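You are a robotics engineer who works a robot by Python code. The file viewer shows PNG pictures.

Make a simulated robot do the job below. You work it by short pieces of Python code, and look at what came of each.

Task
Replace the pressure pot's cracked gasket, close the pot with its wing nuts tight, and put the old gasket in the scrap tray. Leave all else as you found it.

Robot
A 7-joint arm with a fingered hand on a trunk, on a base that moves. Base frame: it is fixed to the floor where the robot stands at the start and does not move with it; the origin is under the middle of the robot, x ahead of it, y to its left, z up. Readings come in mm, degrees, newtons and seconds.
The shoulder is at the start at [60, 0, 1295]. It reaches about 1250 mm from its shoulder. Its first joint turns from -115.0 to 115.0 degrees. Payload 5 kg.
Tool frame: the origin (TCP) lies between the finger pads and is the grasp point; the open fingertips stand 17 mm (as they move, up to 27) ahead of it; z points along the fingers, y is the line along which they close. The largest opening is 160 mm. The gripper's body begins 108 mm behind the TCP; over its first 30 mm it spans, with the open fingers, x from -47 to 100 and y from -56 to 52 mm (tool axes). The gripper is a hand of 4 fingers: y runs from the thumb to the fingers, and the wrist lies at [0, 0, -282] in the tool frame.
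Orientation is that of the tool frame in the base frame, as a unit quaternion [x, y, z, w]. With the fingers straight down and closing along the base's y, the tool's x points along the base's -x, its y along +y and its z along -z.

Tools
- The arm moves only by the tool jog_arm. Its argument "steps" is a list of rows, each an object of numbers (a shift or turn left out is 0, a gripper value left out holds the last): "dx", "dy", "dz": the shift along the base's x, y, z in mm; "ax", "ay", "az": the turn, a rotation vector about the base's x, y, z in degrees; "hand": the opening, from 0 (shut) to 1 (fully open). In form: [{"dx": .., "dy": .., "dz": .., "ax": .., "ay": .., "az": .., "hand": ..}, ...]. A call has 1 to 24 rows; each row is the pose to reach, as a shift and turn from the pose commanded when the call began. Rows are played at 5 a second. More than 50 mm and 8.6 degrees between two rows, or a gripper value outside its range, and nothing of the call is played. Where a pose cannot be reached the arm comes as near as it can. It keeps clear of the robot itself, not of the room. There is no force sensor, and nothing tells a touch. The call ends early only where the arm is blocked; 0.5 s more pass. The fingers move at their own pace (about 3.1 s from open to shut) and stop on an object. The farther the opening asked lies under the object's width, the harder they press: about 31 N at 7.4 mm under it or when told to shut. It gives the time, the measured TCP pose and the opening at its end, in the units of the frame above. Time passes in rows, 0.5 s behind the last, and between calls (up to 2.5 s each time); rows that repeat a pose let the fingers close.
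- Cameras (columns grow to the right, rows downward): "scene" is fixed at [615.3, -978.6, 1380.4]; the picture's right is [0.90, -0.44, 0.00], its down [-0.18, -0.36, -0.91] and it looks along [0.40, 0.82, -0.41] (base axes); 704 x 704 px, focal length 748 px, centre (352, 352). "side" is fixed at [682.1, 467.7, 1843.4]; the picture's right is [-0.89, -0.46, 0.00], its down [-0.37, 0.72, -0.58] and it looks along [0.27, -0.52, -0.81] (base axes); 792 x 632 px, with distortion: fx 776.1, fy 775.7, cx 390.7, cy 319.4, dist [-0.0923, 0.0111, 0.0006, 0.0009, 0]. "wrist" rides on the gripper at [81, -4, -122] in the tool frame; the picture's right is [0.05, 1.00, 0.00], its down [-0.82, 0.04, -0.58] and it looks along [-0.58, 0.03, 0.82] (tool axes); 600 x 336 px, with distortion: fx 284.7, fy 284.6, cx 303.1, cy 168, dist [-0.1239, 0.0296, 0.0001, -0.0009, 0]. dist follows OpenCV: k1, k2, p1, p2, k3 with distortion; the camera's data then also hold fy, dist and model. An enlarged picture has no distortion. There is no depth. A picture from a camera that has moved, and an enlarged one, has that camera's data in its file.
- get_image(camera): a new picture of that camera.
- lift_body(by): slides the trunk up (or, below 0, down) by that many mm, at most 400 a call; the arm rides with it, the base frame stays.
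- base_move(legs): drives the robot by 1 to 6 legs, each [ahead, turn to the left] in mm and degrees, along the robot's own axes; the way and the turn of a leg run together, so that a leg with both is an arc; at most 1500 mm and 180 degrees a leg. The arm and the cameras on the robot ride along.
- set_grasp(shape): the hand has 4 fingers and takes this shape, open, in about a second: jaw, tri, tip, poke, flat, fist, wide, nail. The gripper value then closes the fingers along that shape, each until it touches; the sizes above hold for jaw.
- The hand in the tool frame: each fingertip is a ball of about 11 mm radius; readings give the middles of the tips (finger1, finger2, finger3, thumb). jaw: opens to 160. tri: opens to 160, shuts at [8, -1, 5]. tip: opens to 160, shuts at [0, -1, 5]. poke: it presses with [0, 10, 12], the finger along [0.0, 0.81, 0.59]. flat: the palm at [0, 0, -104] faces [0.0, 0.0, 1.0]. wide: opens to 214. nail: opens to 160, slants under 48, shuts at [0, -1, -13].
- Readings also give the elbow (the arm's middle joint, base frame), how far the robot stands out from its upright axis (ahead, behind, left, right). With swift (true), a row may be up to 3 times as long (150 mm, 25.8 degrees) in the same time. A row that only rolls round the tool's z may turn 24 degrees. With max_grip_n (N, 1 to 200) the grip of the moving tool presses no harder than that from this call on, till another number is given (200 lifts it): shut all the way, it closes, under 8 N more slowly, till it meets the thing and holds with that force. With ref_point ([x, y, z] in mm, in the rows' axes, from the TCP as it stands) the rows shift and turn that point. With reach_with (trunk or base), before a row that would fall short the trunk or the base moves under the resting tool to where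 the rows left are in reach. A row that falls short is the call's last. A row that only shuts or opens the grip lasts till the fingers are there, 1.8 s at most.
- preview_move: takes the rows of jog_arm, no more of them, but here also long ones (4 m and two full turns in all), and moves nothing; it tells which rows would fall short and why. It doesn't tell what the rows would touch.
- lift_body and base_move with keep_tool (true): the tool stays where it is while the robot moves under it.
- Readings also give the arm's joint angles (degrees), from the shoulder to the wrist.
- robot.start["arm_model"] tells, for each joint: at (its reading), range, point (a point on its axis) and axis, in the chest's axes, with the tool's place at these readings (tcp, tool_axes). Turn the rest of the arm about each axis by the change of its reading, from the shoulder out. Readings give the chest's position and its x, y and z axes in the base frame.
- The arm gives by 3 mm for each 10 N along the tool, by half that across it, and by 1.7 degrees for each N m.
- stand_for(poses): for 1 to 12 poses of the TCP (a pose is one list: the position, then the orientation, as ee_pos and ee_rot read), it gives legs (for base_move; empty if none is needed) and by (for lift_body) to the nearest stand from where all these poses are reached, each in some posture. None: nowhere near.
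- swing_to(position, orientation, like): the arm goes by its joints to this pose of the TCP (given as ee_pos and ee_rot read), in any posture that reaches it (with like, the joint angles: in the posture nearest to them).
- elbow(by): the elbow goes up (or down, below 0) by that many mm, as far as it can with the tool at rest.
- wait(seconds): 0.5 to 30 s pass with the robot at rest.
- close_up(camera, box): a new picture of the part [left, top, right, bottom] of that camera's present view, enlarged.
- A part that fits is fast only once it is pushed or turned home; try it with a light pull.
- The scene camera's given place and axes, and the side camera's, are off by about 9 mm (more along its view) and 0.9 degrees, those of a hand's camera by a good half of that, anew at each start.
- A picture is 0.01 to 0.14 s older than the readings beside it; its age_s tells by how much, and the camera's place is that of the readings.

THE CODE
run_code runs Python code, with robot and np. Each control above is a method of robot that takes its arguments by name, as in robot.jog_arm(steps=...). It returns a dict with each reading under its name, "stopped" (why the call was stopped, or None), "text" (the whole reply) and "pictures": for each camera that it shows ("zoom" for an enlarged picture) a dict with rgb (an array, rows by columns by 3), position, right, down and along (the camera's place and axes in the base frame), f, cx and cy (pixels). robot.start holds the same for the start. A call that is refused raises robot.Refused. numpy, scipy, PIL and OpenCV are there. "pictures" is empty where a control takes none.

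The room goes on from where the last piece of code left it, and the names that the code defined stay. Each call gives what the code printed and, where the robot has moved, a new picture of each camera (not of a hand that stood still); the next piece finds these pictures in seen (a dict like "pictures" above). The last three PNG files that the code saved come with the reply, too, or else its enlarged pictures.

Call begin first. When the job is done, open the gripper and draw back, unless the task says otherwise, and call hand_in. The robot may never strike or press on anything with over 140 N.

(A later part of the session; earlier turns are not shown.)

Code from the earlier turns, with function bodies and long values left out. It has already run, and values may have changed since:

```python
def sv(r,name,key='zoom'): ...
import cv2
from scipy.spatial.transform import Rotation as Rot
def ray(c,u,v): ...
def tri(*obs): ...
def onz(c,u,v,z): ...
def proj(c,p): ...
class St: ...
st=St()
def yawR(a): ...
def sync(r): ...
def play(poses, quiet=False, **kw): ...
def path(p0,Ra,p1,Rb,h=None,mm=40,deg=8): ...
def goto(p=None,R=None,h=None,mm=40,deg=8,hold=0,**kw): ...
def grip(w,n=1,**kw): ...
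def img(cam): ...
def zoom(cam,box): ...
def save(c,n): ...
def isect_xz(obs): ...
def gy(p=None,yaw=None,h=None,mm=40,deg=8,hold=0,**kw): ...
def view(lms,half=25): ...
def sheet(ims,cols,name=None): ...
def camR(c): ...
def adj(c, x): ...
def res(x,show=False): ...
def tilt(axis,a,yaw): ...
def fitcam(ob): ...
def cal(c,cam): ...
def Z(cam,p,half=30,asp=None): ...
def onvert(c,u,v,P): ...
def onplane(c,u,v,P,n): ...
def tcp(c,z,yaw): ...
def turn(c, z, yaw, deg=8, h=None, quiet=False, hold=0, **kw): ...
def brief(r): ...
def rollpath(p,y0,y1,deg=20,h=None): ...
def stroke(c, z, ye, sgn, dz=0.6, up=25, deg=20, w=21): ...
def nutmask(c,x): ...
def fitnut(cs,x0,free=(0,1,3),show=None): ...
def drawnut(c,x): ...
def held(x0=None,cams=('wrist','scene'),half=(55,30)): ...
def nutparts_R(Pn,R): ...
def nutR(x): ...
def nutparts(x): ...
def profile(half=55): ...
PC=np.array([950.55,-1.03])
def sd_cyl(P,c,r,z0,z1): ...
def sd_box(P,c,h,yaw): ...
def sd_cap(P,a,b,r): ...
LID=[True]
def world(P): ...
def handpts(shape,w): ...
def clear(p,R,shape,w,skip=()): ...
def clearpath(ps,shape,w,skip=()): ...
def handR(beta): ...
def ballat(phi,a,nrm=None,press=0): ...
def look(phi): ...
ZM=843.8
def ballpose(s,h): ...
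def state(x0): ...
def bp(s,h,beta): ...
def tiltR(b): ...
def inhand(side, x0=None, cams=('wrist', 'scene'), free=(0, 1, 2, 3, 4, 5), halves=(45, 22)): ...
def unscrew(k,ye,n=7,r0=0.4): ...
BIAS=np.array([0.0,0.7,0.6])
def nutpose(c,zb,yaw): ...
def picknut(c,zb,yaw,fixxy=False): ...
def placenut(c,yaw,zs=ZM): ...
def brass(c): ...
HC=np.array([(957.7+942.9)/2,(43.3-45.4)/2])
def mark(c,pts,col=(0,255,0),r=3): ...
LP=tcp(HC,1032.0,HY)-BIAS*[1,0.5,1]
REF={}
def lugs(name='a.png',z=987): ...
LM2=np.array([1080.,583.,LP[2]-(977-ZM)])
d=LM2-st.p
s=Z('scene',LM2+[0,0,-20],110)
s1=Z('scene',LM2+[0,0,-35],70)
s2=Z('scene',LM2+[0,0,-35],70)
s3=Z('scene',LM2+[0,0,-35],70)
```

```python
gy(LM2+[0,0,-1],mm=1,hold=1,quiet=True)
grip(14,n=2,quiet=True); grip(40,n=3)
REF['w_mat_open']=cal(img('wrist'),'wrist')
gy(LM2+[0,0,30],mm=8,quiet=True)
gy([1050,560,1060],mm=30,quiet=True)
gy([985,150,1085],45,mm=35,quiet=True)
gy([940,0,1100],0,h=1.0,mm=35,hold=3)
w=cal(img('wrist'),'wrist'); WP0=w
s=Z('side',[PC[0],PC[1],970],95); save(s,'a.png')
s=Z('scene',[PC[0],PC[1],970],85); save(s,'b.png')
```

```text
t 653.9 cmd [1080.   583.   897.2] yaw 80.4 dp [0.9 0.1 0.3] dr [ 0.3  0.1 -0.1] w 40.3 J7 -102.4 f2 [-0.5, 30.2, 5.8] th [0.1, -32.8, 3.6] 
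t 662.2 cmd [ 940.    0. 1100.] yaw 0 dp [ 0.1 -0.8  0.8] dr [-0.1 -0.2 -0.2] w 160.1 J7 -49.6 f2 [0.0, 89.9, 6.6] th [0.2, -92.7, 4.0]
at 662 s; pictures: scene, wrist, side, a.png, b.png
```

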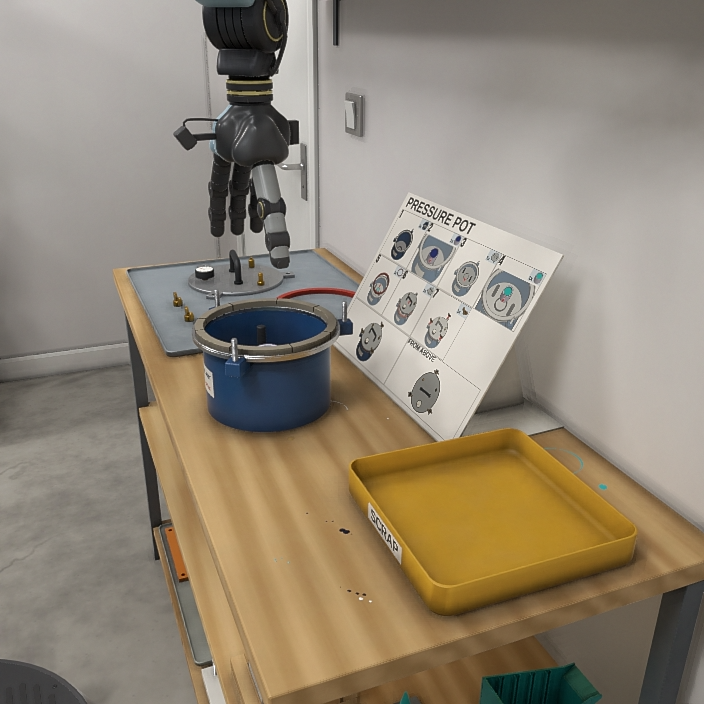

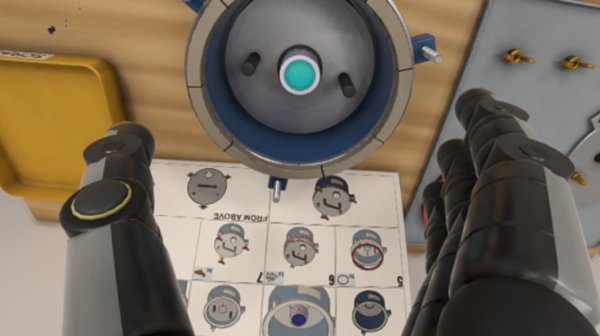

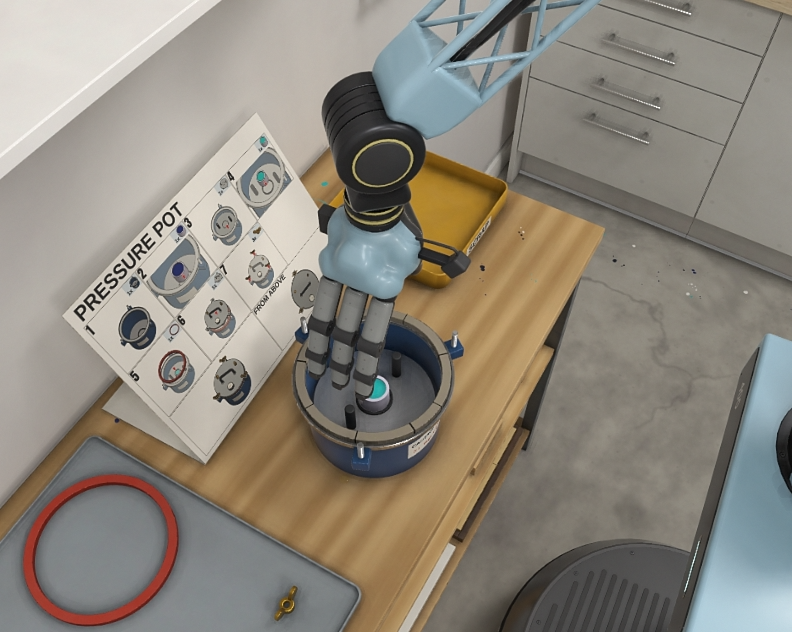

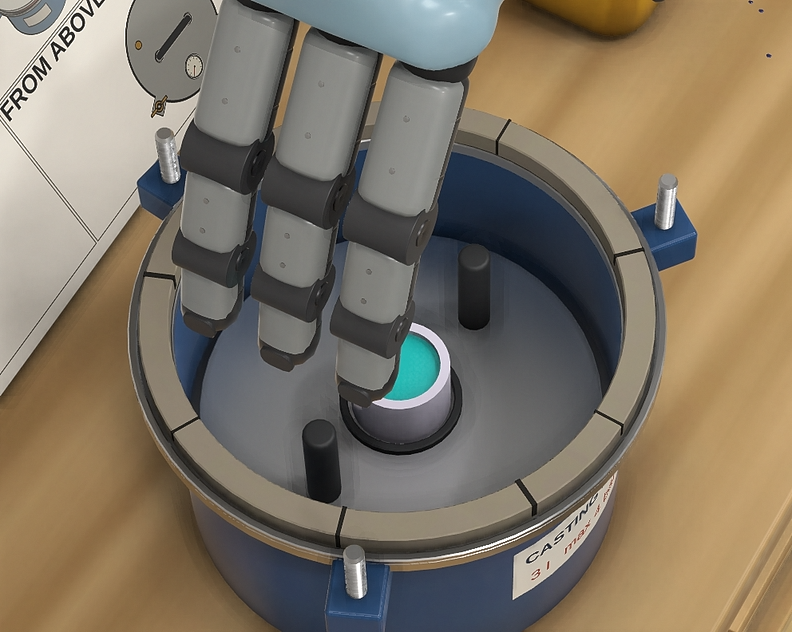

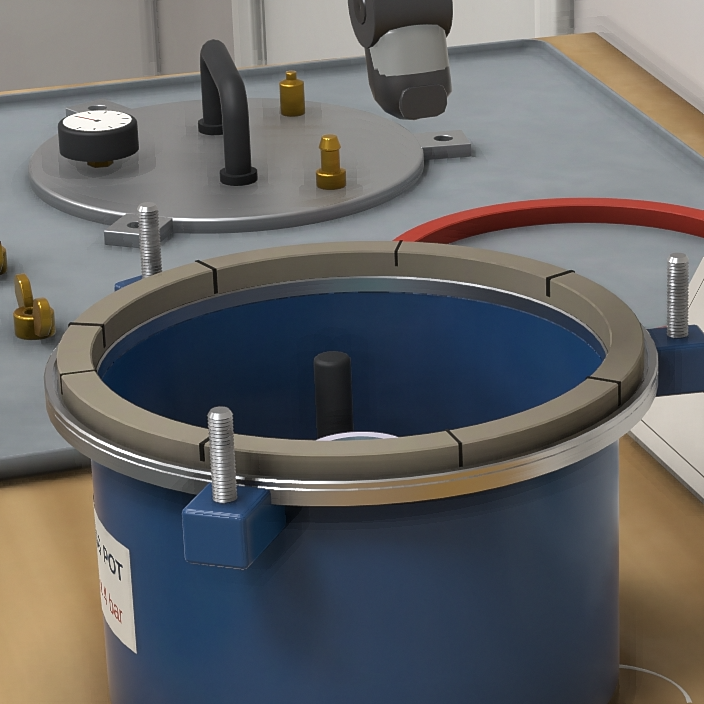

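```python
def pol(r,a,z,c=PC): return np.array([c[0]+r*np.cos(np.radians(a)),c[1]+r*np.sin(np.radians(a)),z])
def circ(r,z,c=PC,n=180): return np.array([pol(r,a,z,c) for a in np.linspace(0,360,n+1)])
def drawc(c,circles,im=None):
    im=c['rgb'].copy() if im is None else im
    cols=[(0,255,0),(255,0,255),(0,255,255),(255,255,0),(255,128,0),(255,0,0)]
    for i,P_ in enumerate(circles):
        uv=proj(c,P_)
        for u,v in uv[::1]:
            if -10<u<2000 and -10<v<2000: cv2.circle(im,(int(round(u*16)),int(round(v*16))),12,cols[i%6],-1,cv2.LINE_AA,4)
    return im
G={}
G['sl']=Z('scene',pol(97,165,972),20); G['sr']=Z('scene',pol(97,-25,972),20); G['sn']=Z('scene',pol(97,-100,972),20); G['sf']=Z('scene',pol(92,60,972),20)
cs=[circ(99,977),circ(87,977),circ(105,968)]
sheet([cv2.resize(drawc(G[k],cs),(700,700)) for k in ('sl','sr','sn','sf')],2,'a.png')
G['w1']=Z('wrist',pol(95,-90,975),30); G['w2']=Z('wrist',pol(95,90,975),30);G['w3']=Z('wrist',pol(95,0,975),30);G['w4']=Z('wrist',pol(95,45,975),30)
sheet([drawc(G[k],cs) for k in ('w1','w2','w3','w4')],2,'b.png')
```

```text
at 662 s; pictures: a.png, b.png
```

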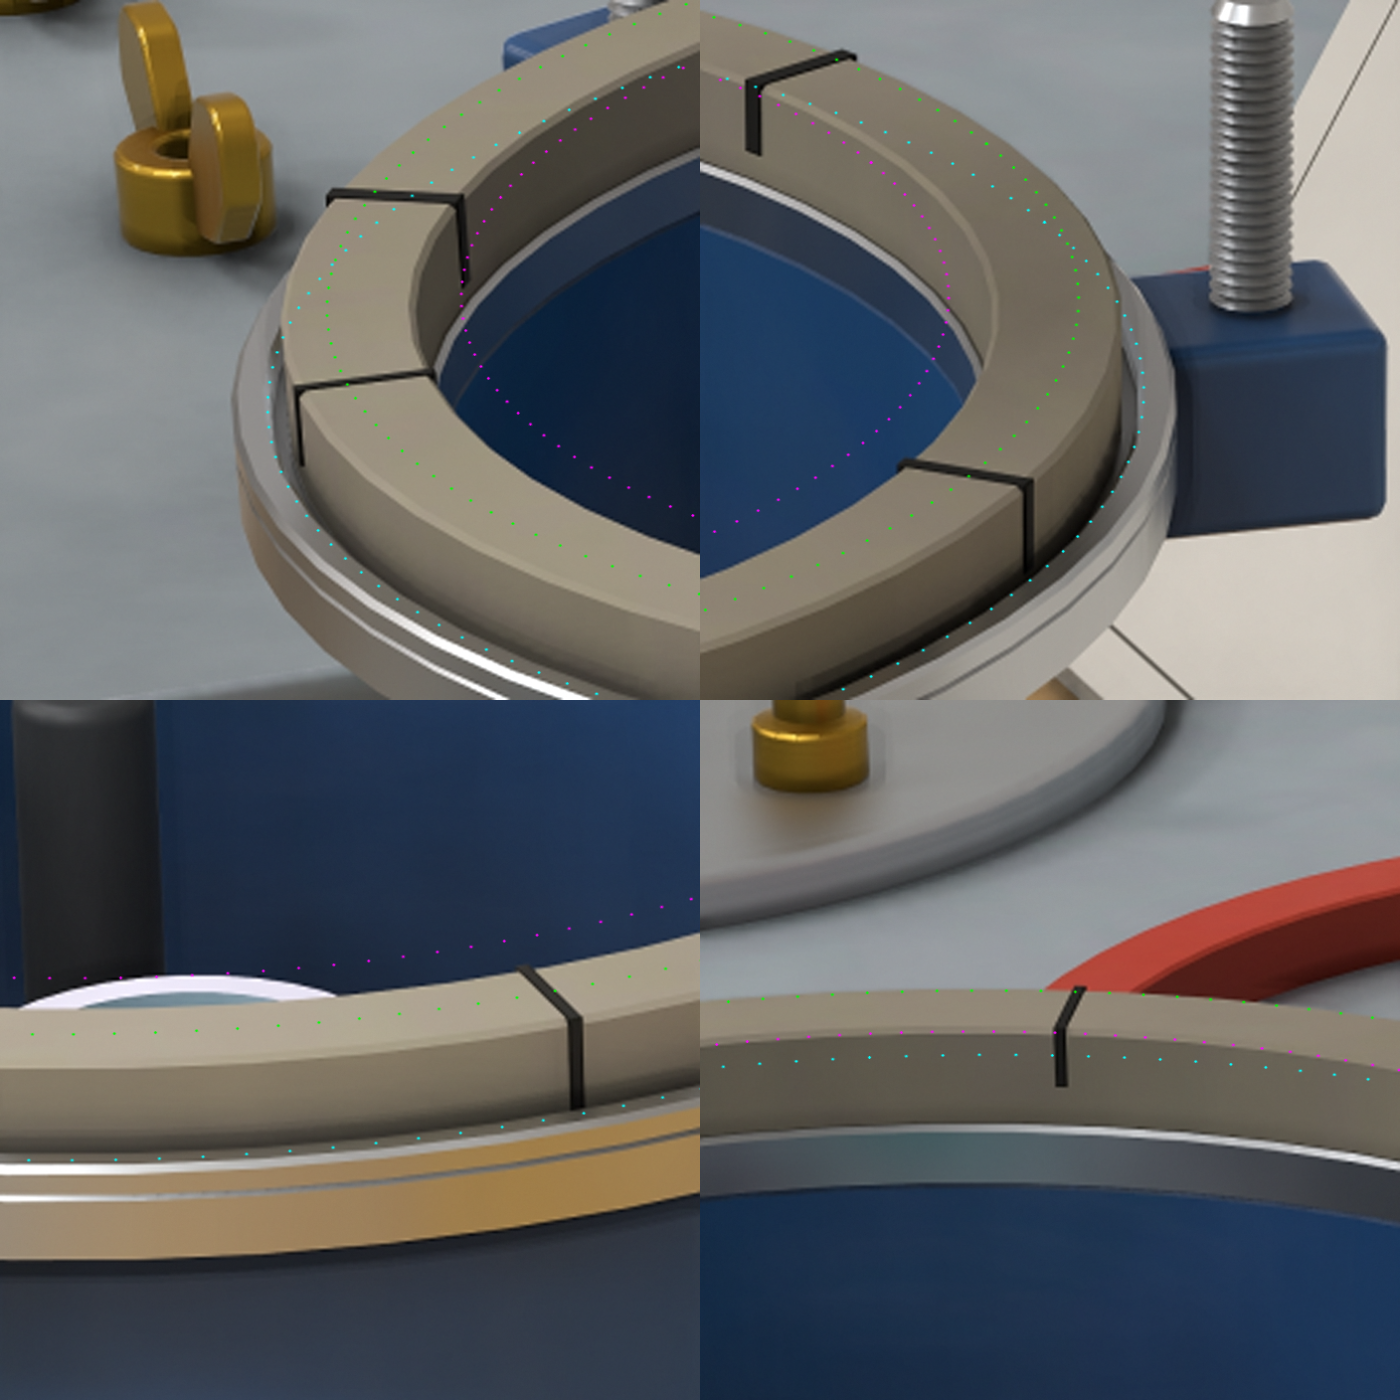

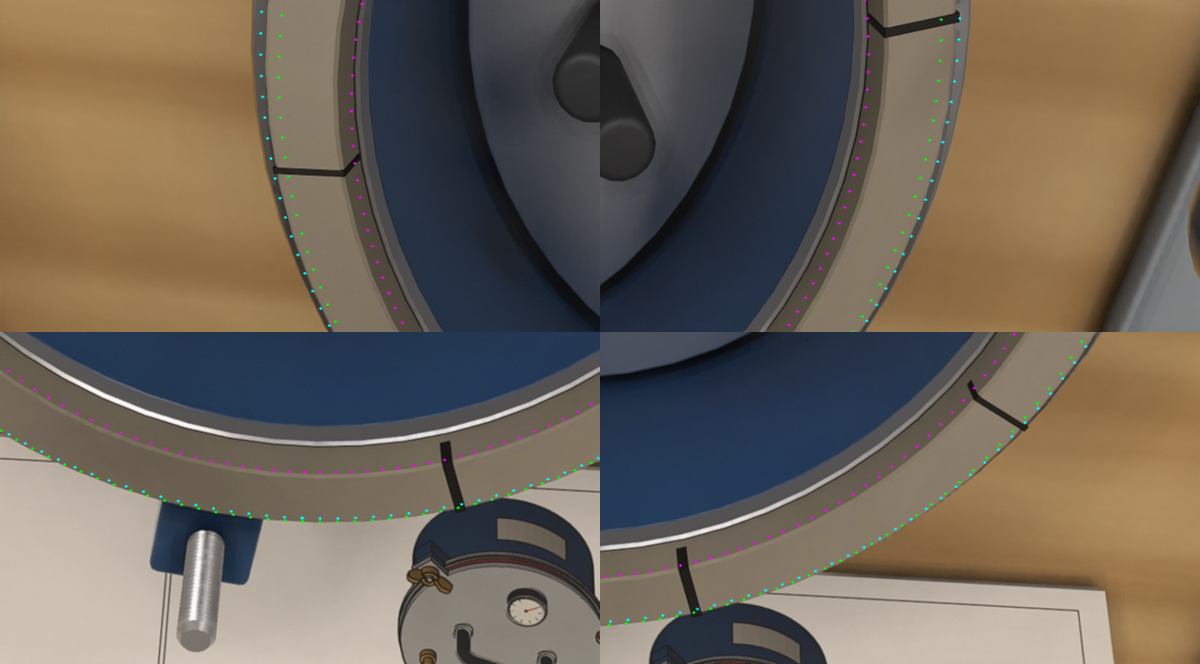

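```python
LID[0]=False
gy([950,-1,1080],58,mm=30)
r=robot.set_grasp(shape='wide'); print(r['gripper_width'],r['fingertips'])
for h in (0.97,0.94,0.9,1.0):
    r=play([(st.p,st.R,h)]*3,quiet=True); print(h,r['gripper_width'],r['fingertips'])
ft=np.array(r['fingertips']); p=np.array(r['ee_pos']); Rm=Rot.from_quat(r['ee_rot'])
Wt=Rm.apply(ft)+p; print(Wt.round(1))
a=Z('scene',Wt[1],30); b=Z('scene',Wt[3],30)
sheet([mark(a,Wt[:3]),mark(b,Wt[3:])],2,'a.png')
```

```text
t 664.2 cmd [ 950.   -1. 1080.] yaw 58 dp [1.1 1.  0.4] dr [ 0.3 -0.1  0.3] w 160.1 J7 -98.0 f2 [0.0, 89.9, 6.6] th [0.2, -92.7, 4.0] 
211.4 [[30.4, 115.9, -9.9], [-0.3, 117.9, -10.9], [-30.5, 118.2, -10.2], [0.0, -118.9, -15.0]]
0.97 204.5 [[30.4, 113.5, -9.2], [0.3, 114.2, -9.0], [-30.0, 113.2, -9.4], [0.1, -115.4, -10.5]]
0.94 199.8 [[30.1, 111.6, -7.7], [-0.1, 111.3, -8.6], [-29.7, 110.9, -8.5], [0.1, -112.3, -9.7]]
0.9 191.0 [[30.1, 107.8, -3.4], [-0.3, 107.0, -3.9], [-30.0, 106.1, -3.9], [0.0, -108.6, -6.3]]
1.0 213.1 [[29.5, 117.2, -11.6], [0.3, 118.8, -12.2], [-29.3, 118.7, -11.9], [0.2, -120.0, -16.1]]
[[ 836.    37.  1092.5]
 [ 850.1   62.6 1093.1]
 [ 865.8   87.7 1092.8]
 [1052.8  -63.7 1096.4]]
at 670 s; pictures: scene, wrist, side, a.png
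```

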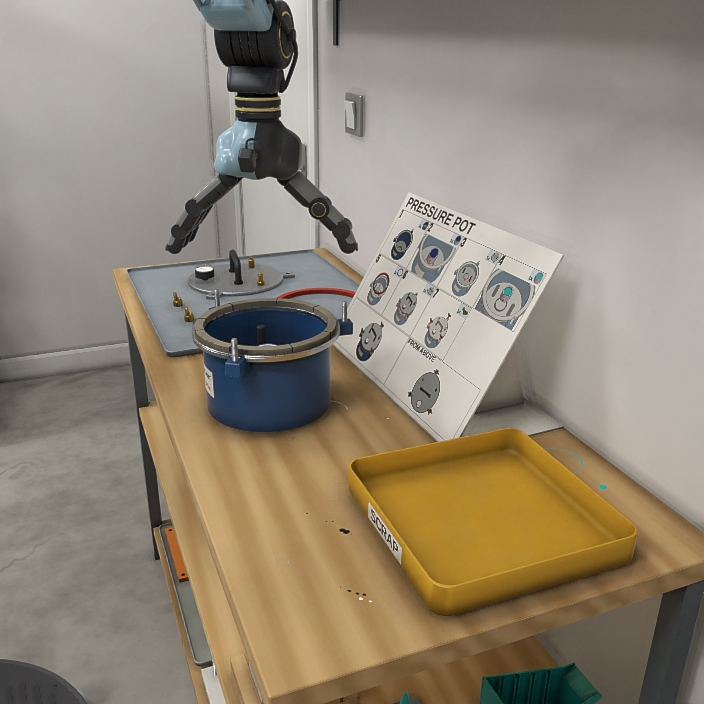

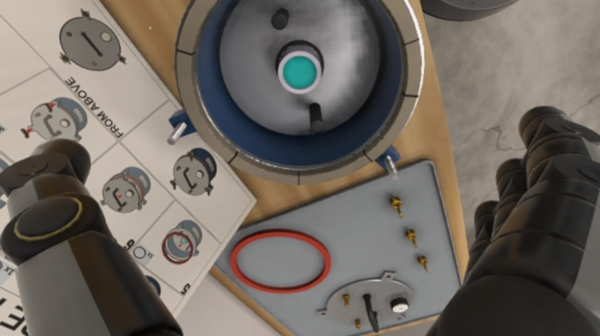

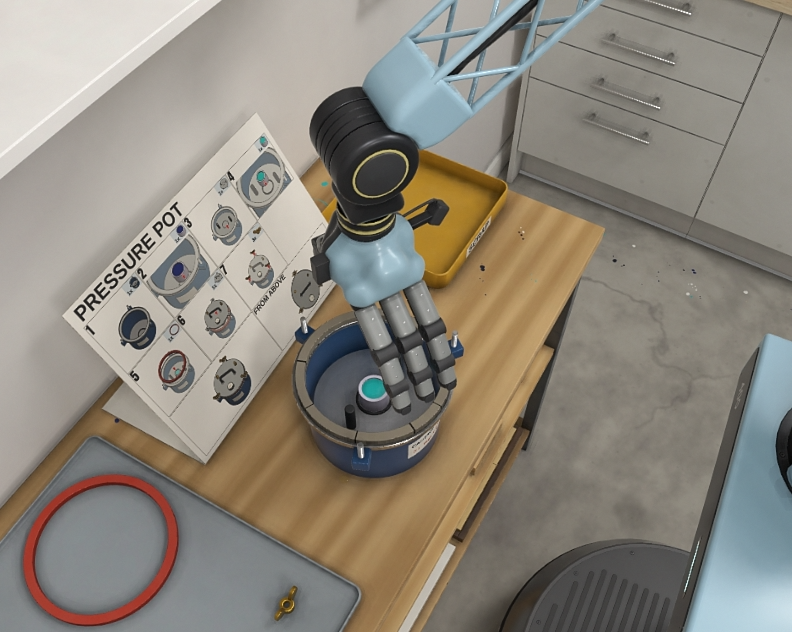

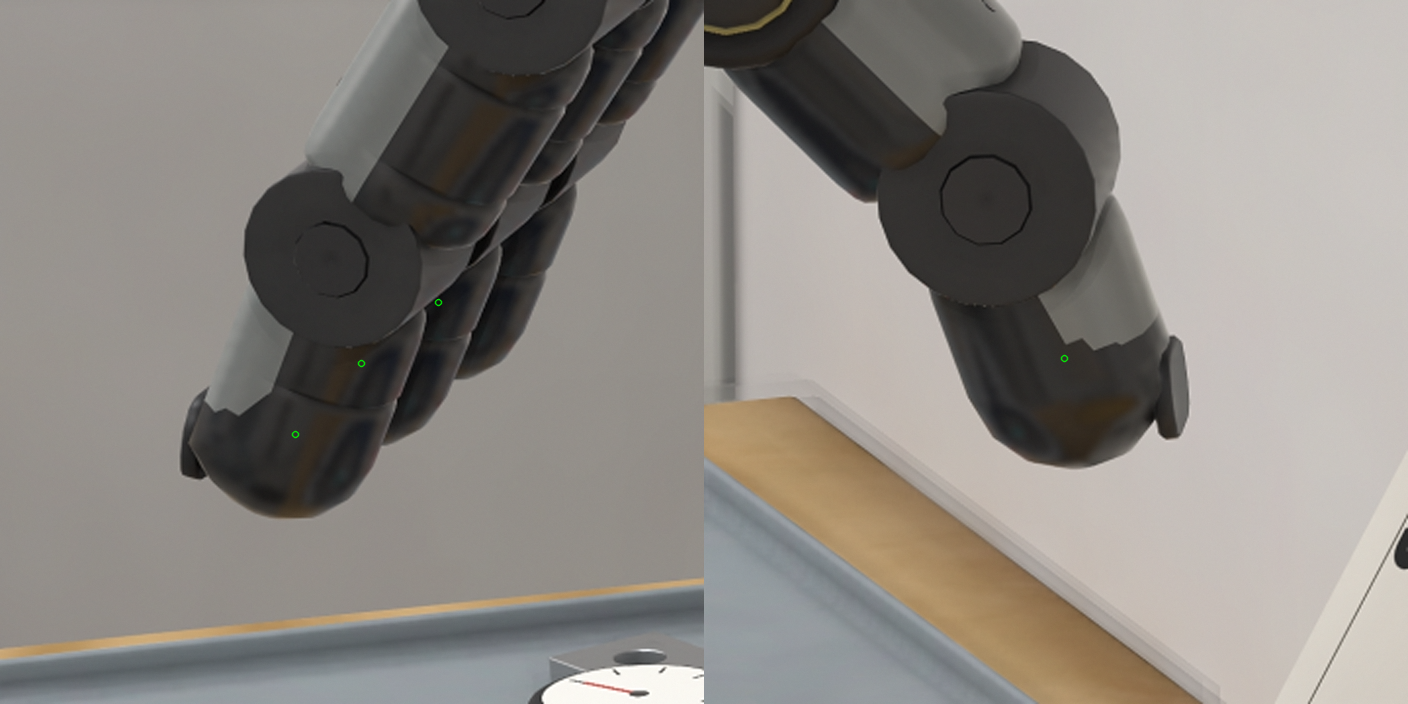

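```python
def RW(yaw,beta=-0.85): return yawR(yaw)*Rot.from_rotvec([beta,0,0],degrees=True)
def tipsW(r=None):
    r=st.r if r is None else r
    return Rot.from_quat(r['ee_rot']).apply(np.array(r['fingertips']))+np.array(r['ee_pos'])
def twoside(name='a.png',half=26):
    Wt=tipsW(); a=Z('scene',Wt[1]+[4,-2,-2],half); b=Z('scene',Wt[3]+[-4,2,-2],half)
    sheet([mark(a,Wt[:3]),mark(b,Wt[3:])],2,name); return a,b
GY=58
GP=np.array([PC[0],PC[1],969.6])-yawR(GY).apply([0,-1,0])-BIAS
goto(GP+[0,0,45],RW(GY),mm=20)
goto(GP+[0,0,14],mm=8,hold=1)
Wt=tipsW(); print(Wt.round(1), np.hypot(*(Wt[:,:2]-PC[:2]).T).round(1))
twoside()
s=Z('side',[PC[0],PC[1],970],105); save(s,'b.png')
```

```text
t 671.5 cmd [ 949.7   -1.2 1014. ] yaw 58 dp [ 0.7 -0.1  1.4] dr [-0.  -0.1 -0.1] w 213.1 J7 -93.5 f2 [0.3, 118.8, -12.2] th [0.2, -120.0, -16.1] 
t 672.9 cmd [949.7  -1.2 983. ] yaw 58 dp [1.3 1.  0.9] dr [ 0.4 -0.2 -0.3] w 213.1 J7 -91.4 f2 [0.3, 118.8, -12.2] th [0.2, -120.0, -16.1] 
[[ 836.3   37.2  997.1]
 [ 850.5   62.7  998. ]
 [ 866.4   87.7  997.9]
 [1052.5  -64.7  998.1]] [120.5 118.7 122.3 120.2]
at 673 s; pictures: scene, wrist, side, a.png, b.png
```

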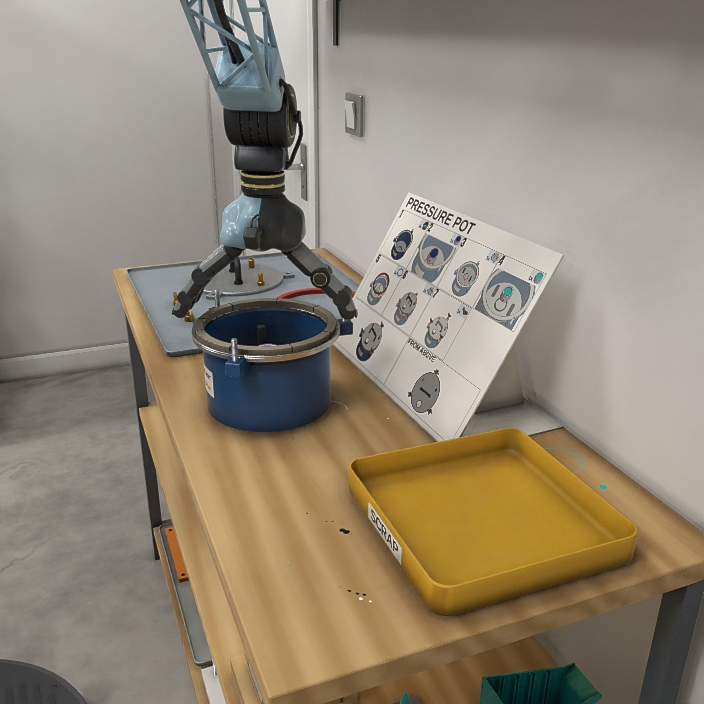

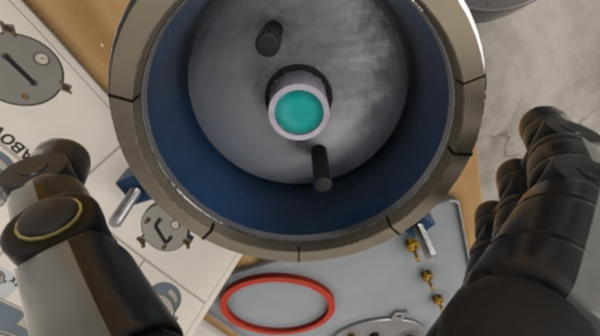

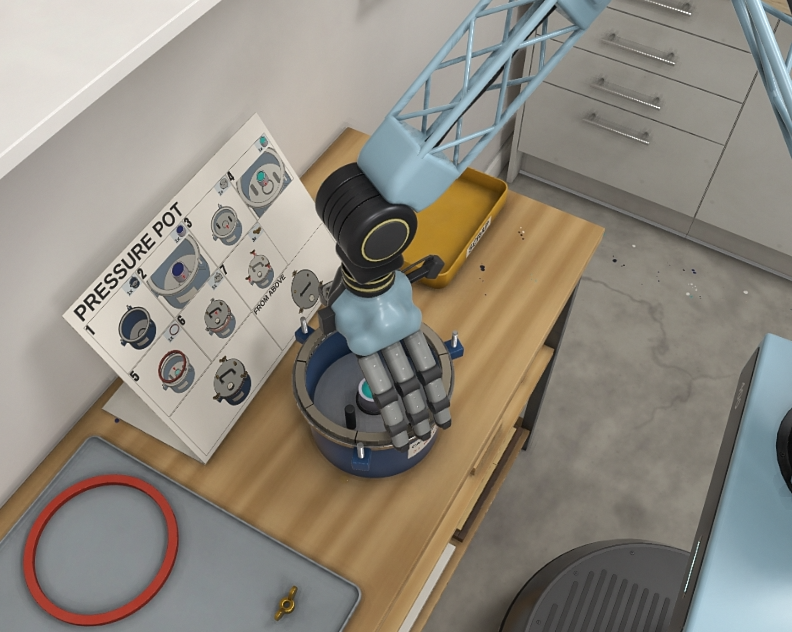

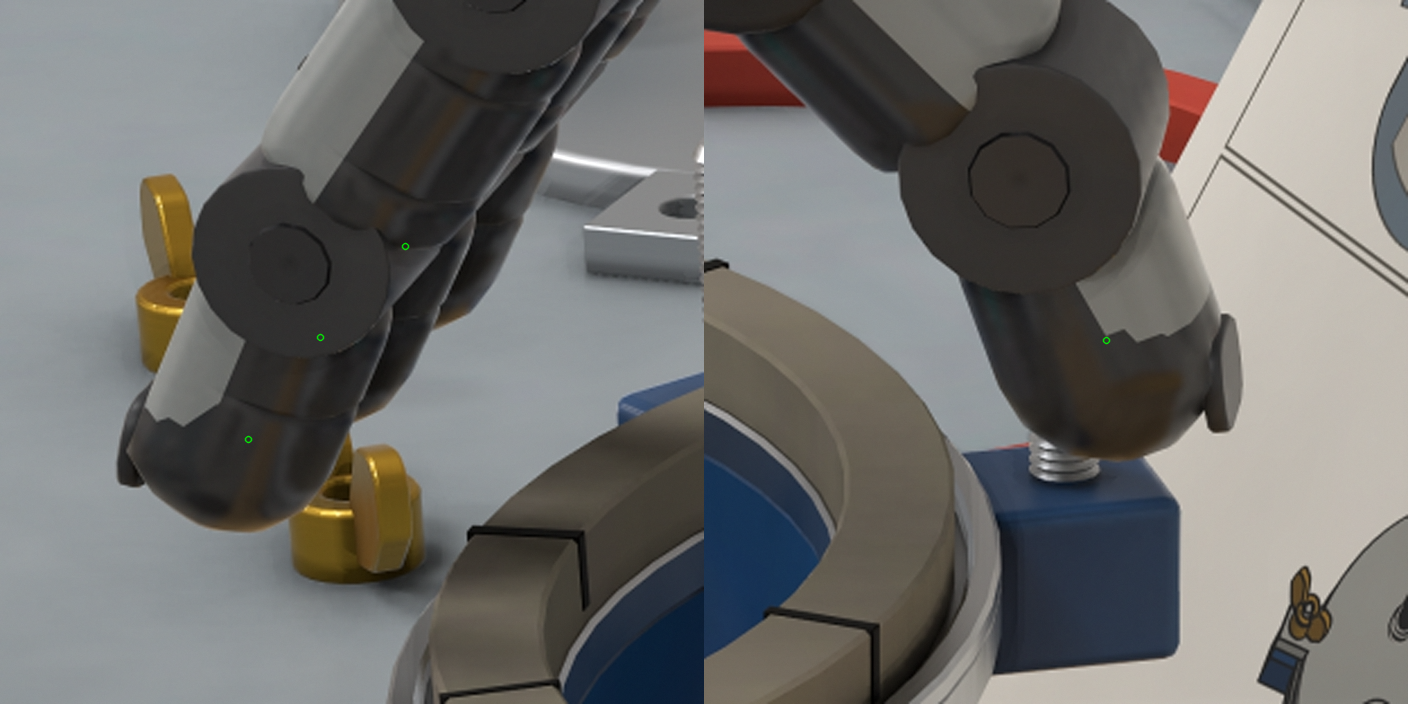

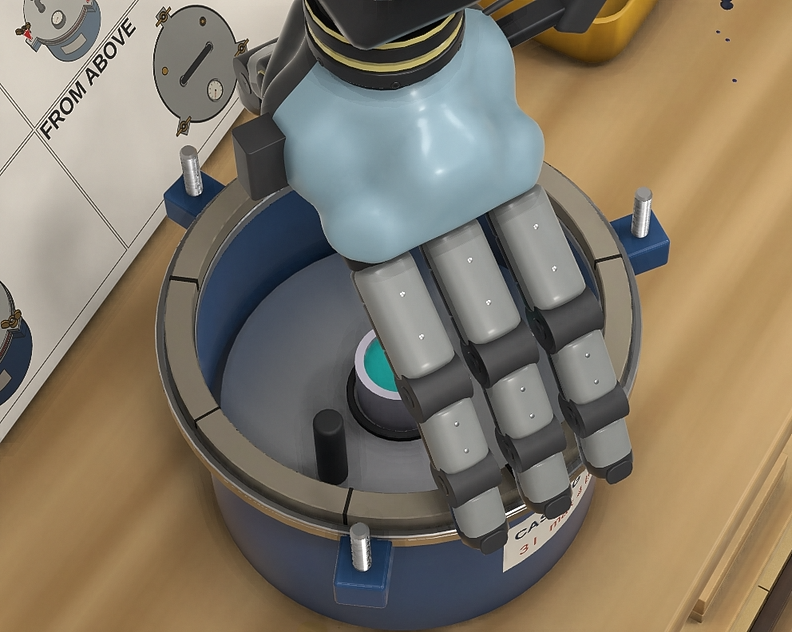

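```python
goto(GP,mm=3,hold=1)
a0,b0=twoside(None)
r=play([(st.p,st.R,0.89)]*4,max_grip_n=8)
print(r['fingertips'])
Wt=tipsW(); print(Wt.round(1), np.hypot(*(Wt[:,:2]-PC[:2]).T).round(1))
a1,b1=twoside(None)
sheet([cv2.resize(c['rgb'],(600,600)) for c in (a0,b0,a1,b1)],2,'a.png')
```

```text
t 674.5 cmd [949.7  -1.2 969. ] yaw 58 dp [0.6 1.4 0.1] dr [ 0.4 -0.2 -0.3] w 213.1 J7 -90.4 f2 [0.3, 118.8, -12.2] th [0.2, -120.0, -16.1] 
t 675.8 cmd [949.7  -1.2 969. ] yaw 58 dp [0.8 0.1 1.1] dr [ 0.2 -0.4 -0.1] w 198.5 J7 -90.2 f2 [0.0, 113.2, -7.9] th [-0.5, -111.6, -9.1] 
[[29.7, 109.1, -5.9], [0.0, 113.2, -7.9], [-30.1, 108.3, -5.4], [-0.5, -111.6, -9.1]]
[[ 842.3   31.7  977. ]
 [ 854.7   59.   979.2]
 [ 874.8   81.9  976.8]
 [1045.4  -60.1  978. ]] [113.  113.1 112.3 111.7]
at 676 s; pictures: scene, wrist, side, a.png
```

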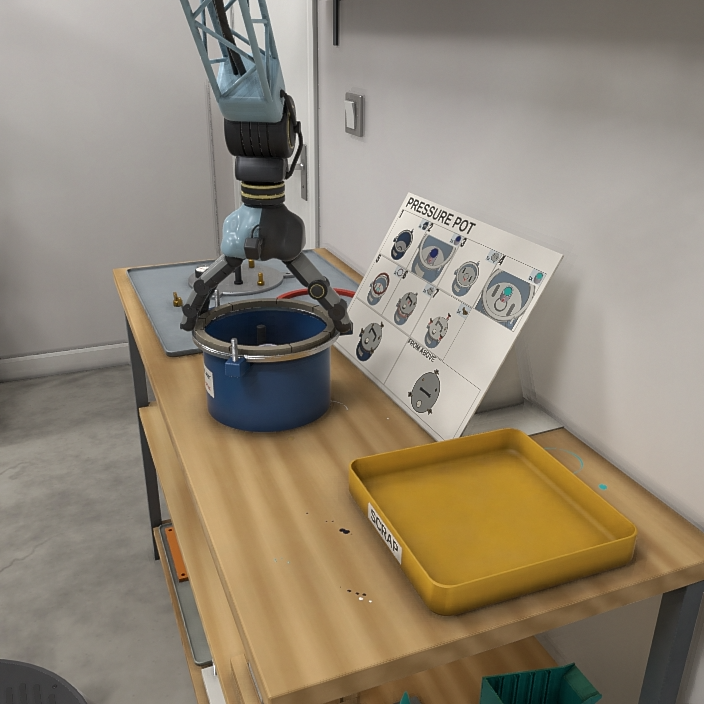

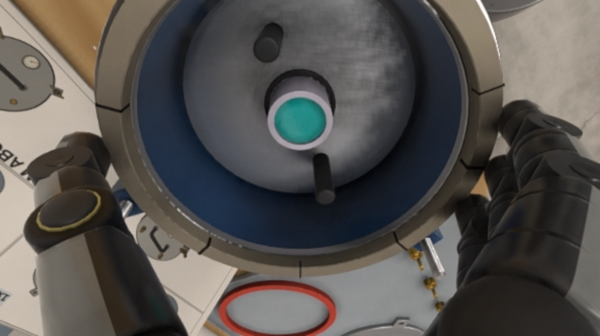

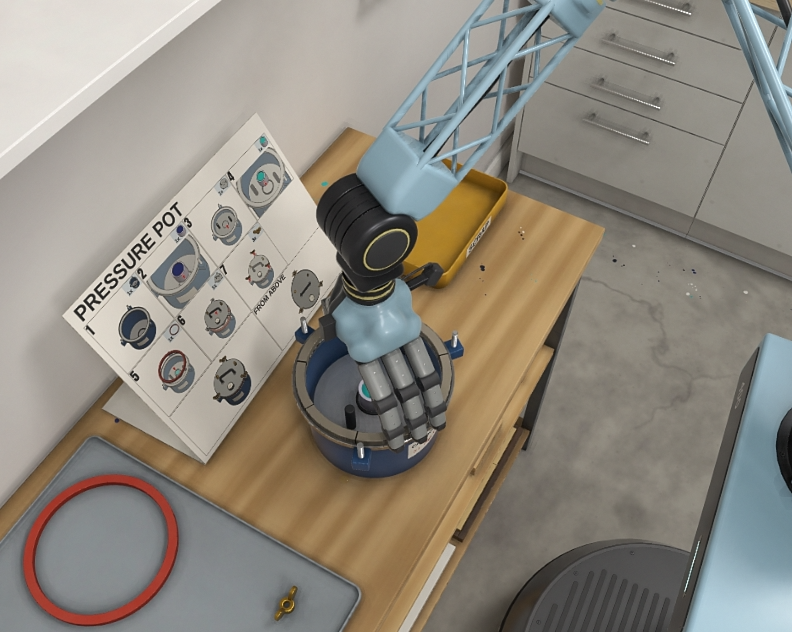

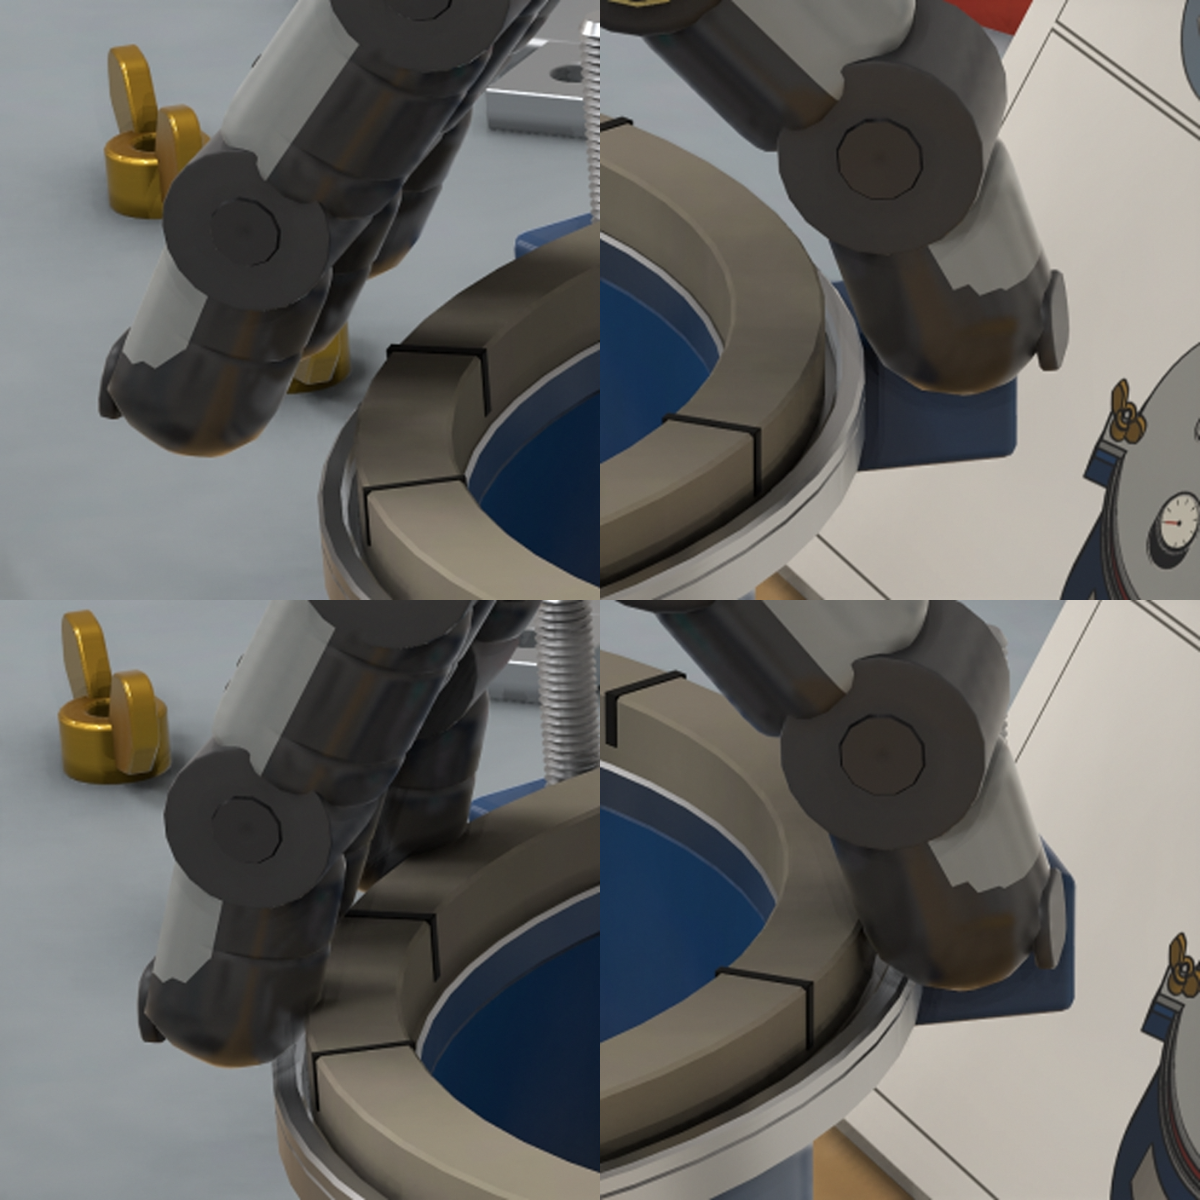

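```python
REF['g_seated']=cal(img('wrist'),'wrist')
goto(GP+[0,0,8],mm=1.5,hold=1)
print(st.r['fingertips'])
a1,b1=twoside('a.png')
s=Z('scene',[PC[0],PC[1],975],95); save(s,'b.png')
```

```text
t 677.3 cmd [949.7  -1.2 977. ] yaw 58 dp [ 0.4  0.5 -0.1] dr [ 0.4 -0.1 -0.3] w 199.3 J7 -91.0 f2 [0.0, 113.2, -7.9] th [-0.1, -110.6, -9.5] 
[[29.2, 108.6, -6.6], [0.0, 113.2, -7.9], [-30.2, 108.0, -5.8], [-0.1, -110.6, -9.5]]
at 677 s; pictures: scene, wrist, side, a.png, b.png
```

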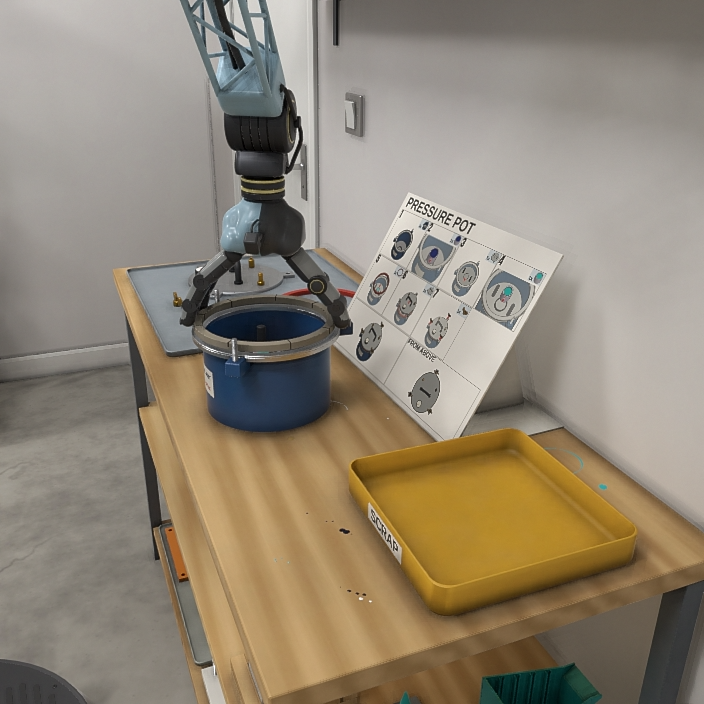

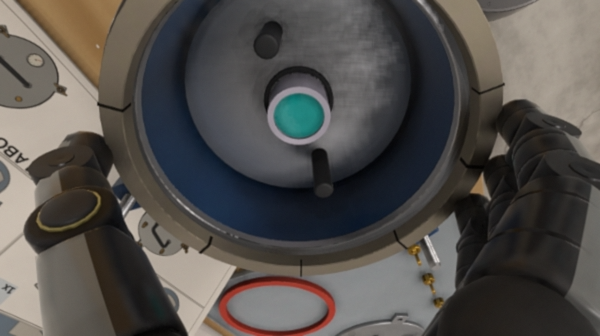

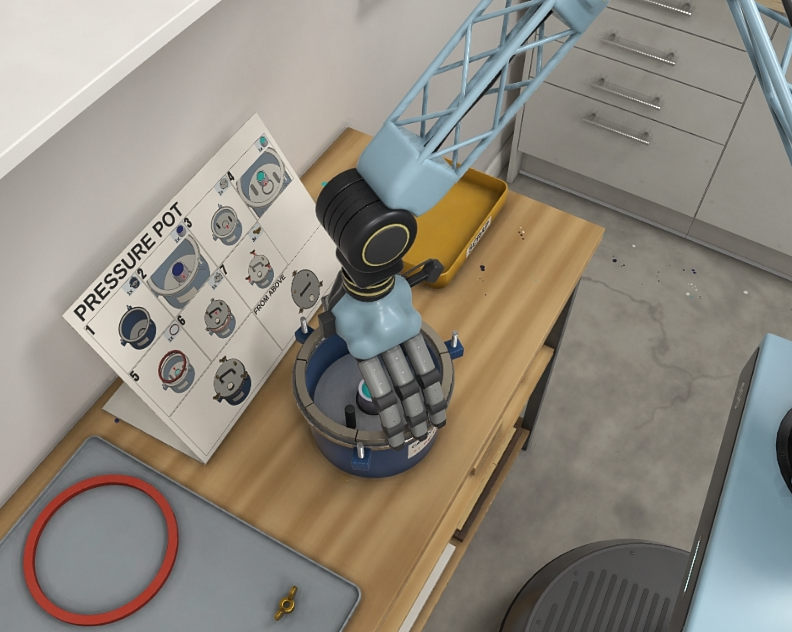

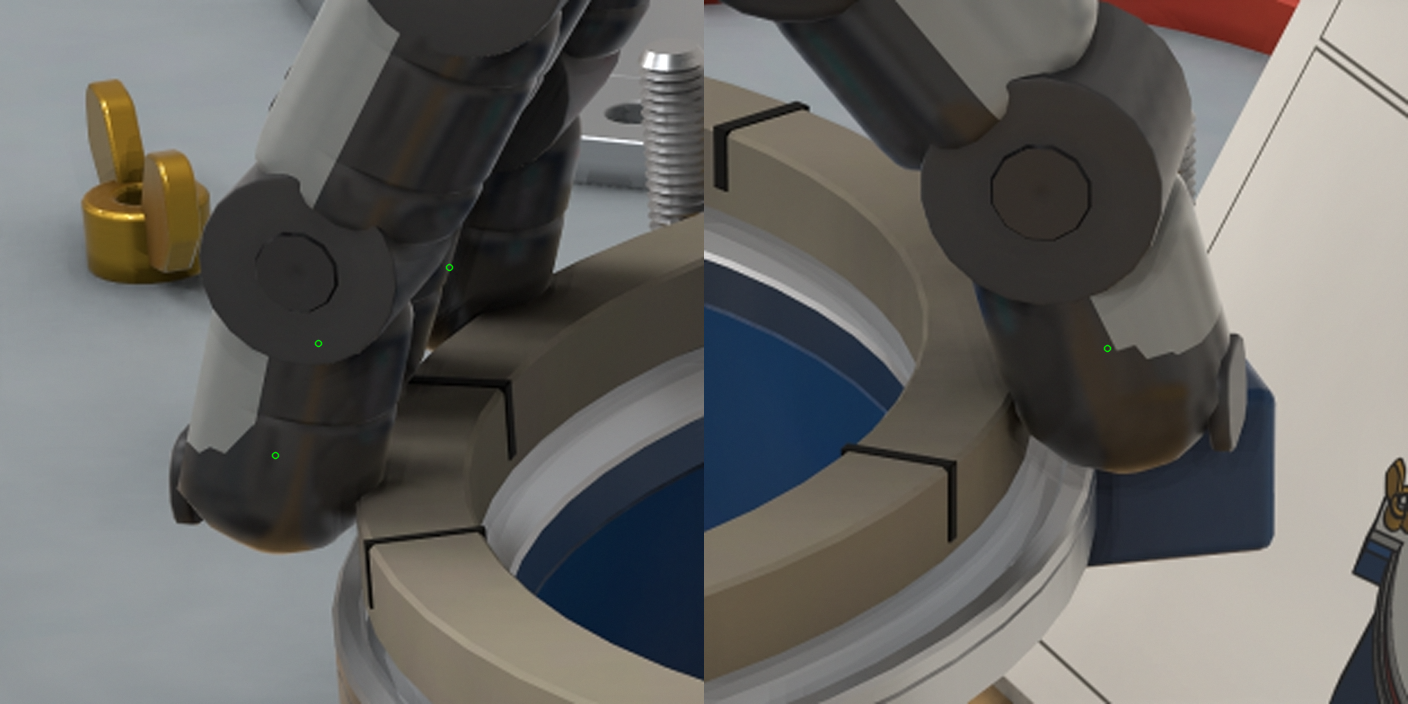

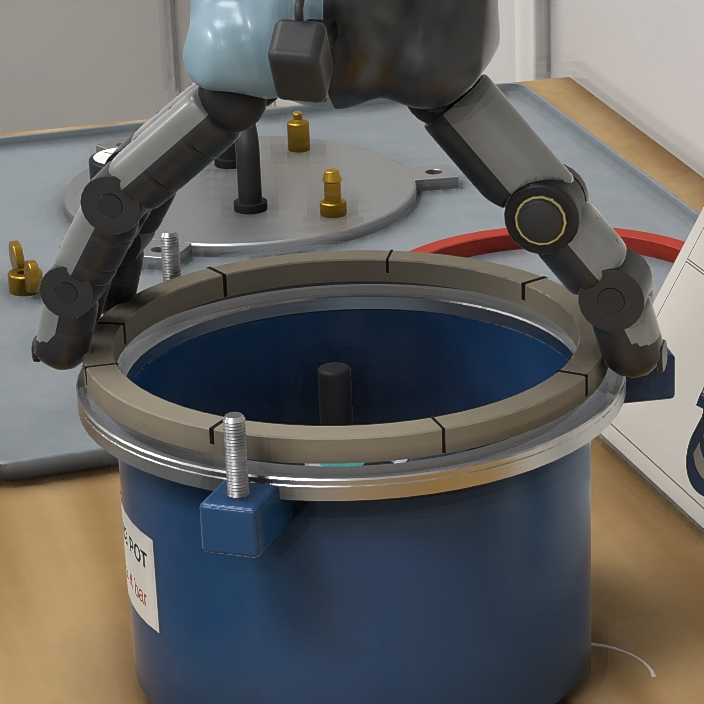

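```python
z0=Z('wrist',pol(100,-32,983),22); y0=Z('wrist',pol(100,150,983),22)
r=robot.wait(seconds=8); print(r['gripper_width'],r['fingertips'])
z1=Z('wrist',pol(100,-32,983),22); y1=Z('wrist',pol(100,150,983),22)
sheet([z0['rgb'],y0['rgb'],z1['rgb'],y1['rgb']],2,'a.png')
ts=Z('scene',[1072,-388,860],160); td=Z('side',[1072,-388,860],90)
save(ts,'b.png'); save(td,'c.png')
```

```text
196.8 [[29.7, 107.2, -5.1], [-0.1, 112.4, -7.7], [-29.5, 106.9, -5.1], [0.0, -112.2, -7.7]]
at 685 s; pictures: scene, wrist, side, a.png, b.png, c.png
```

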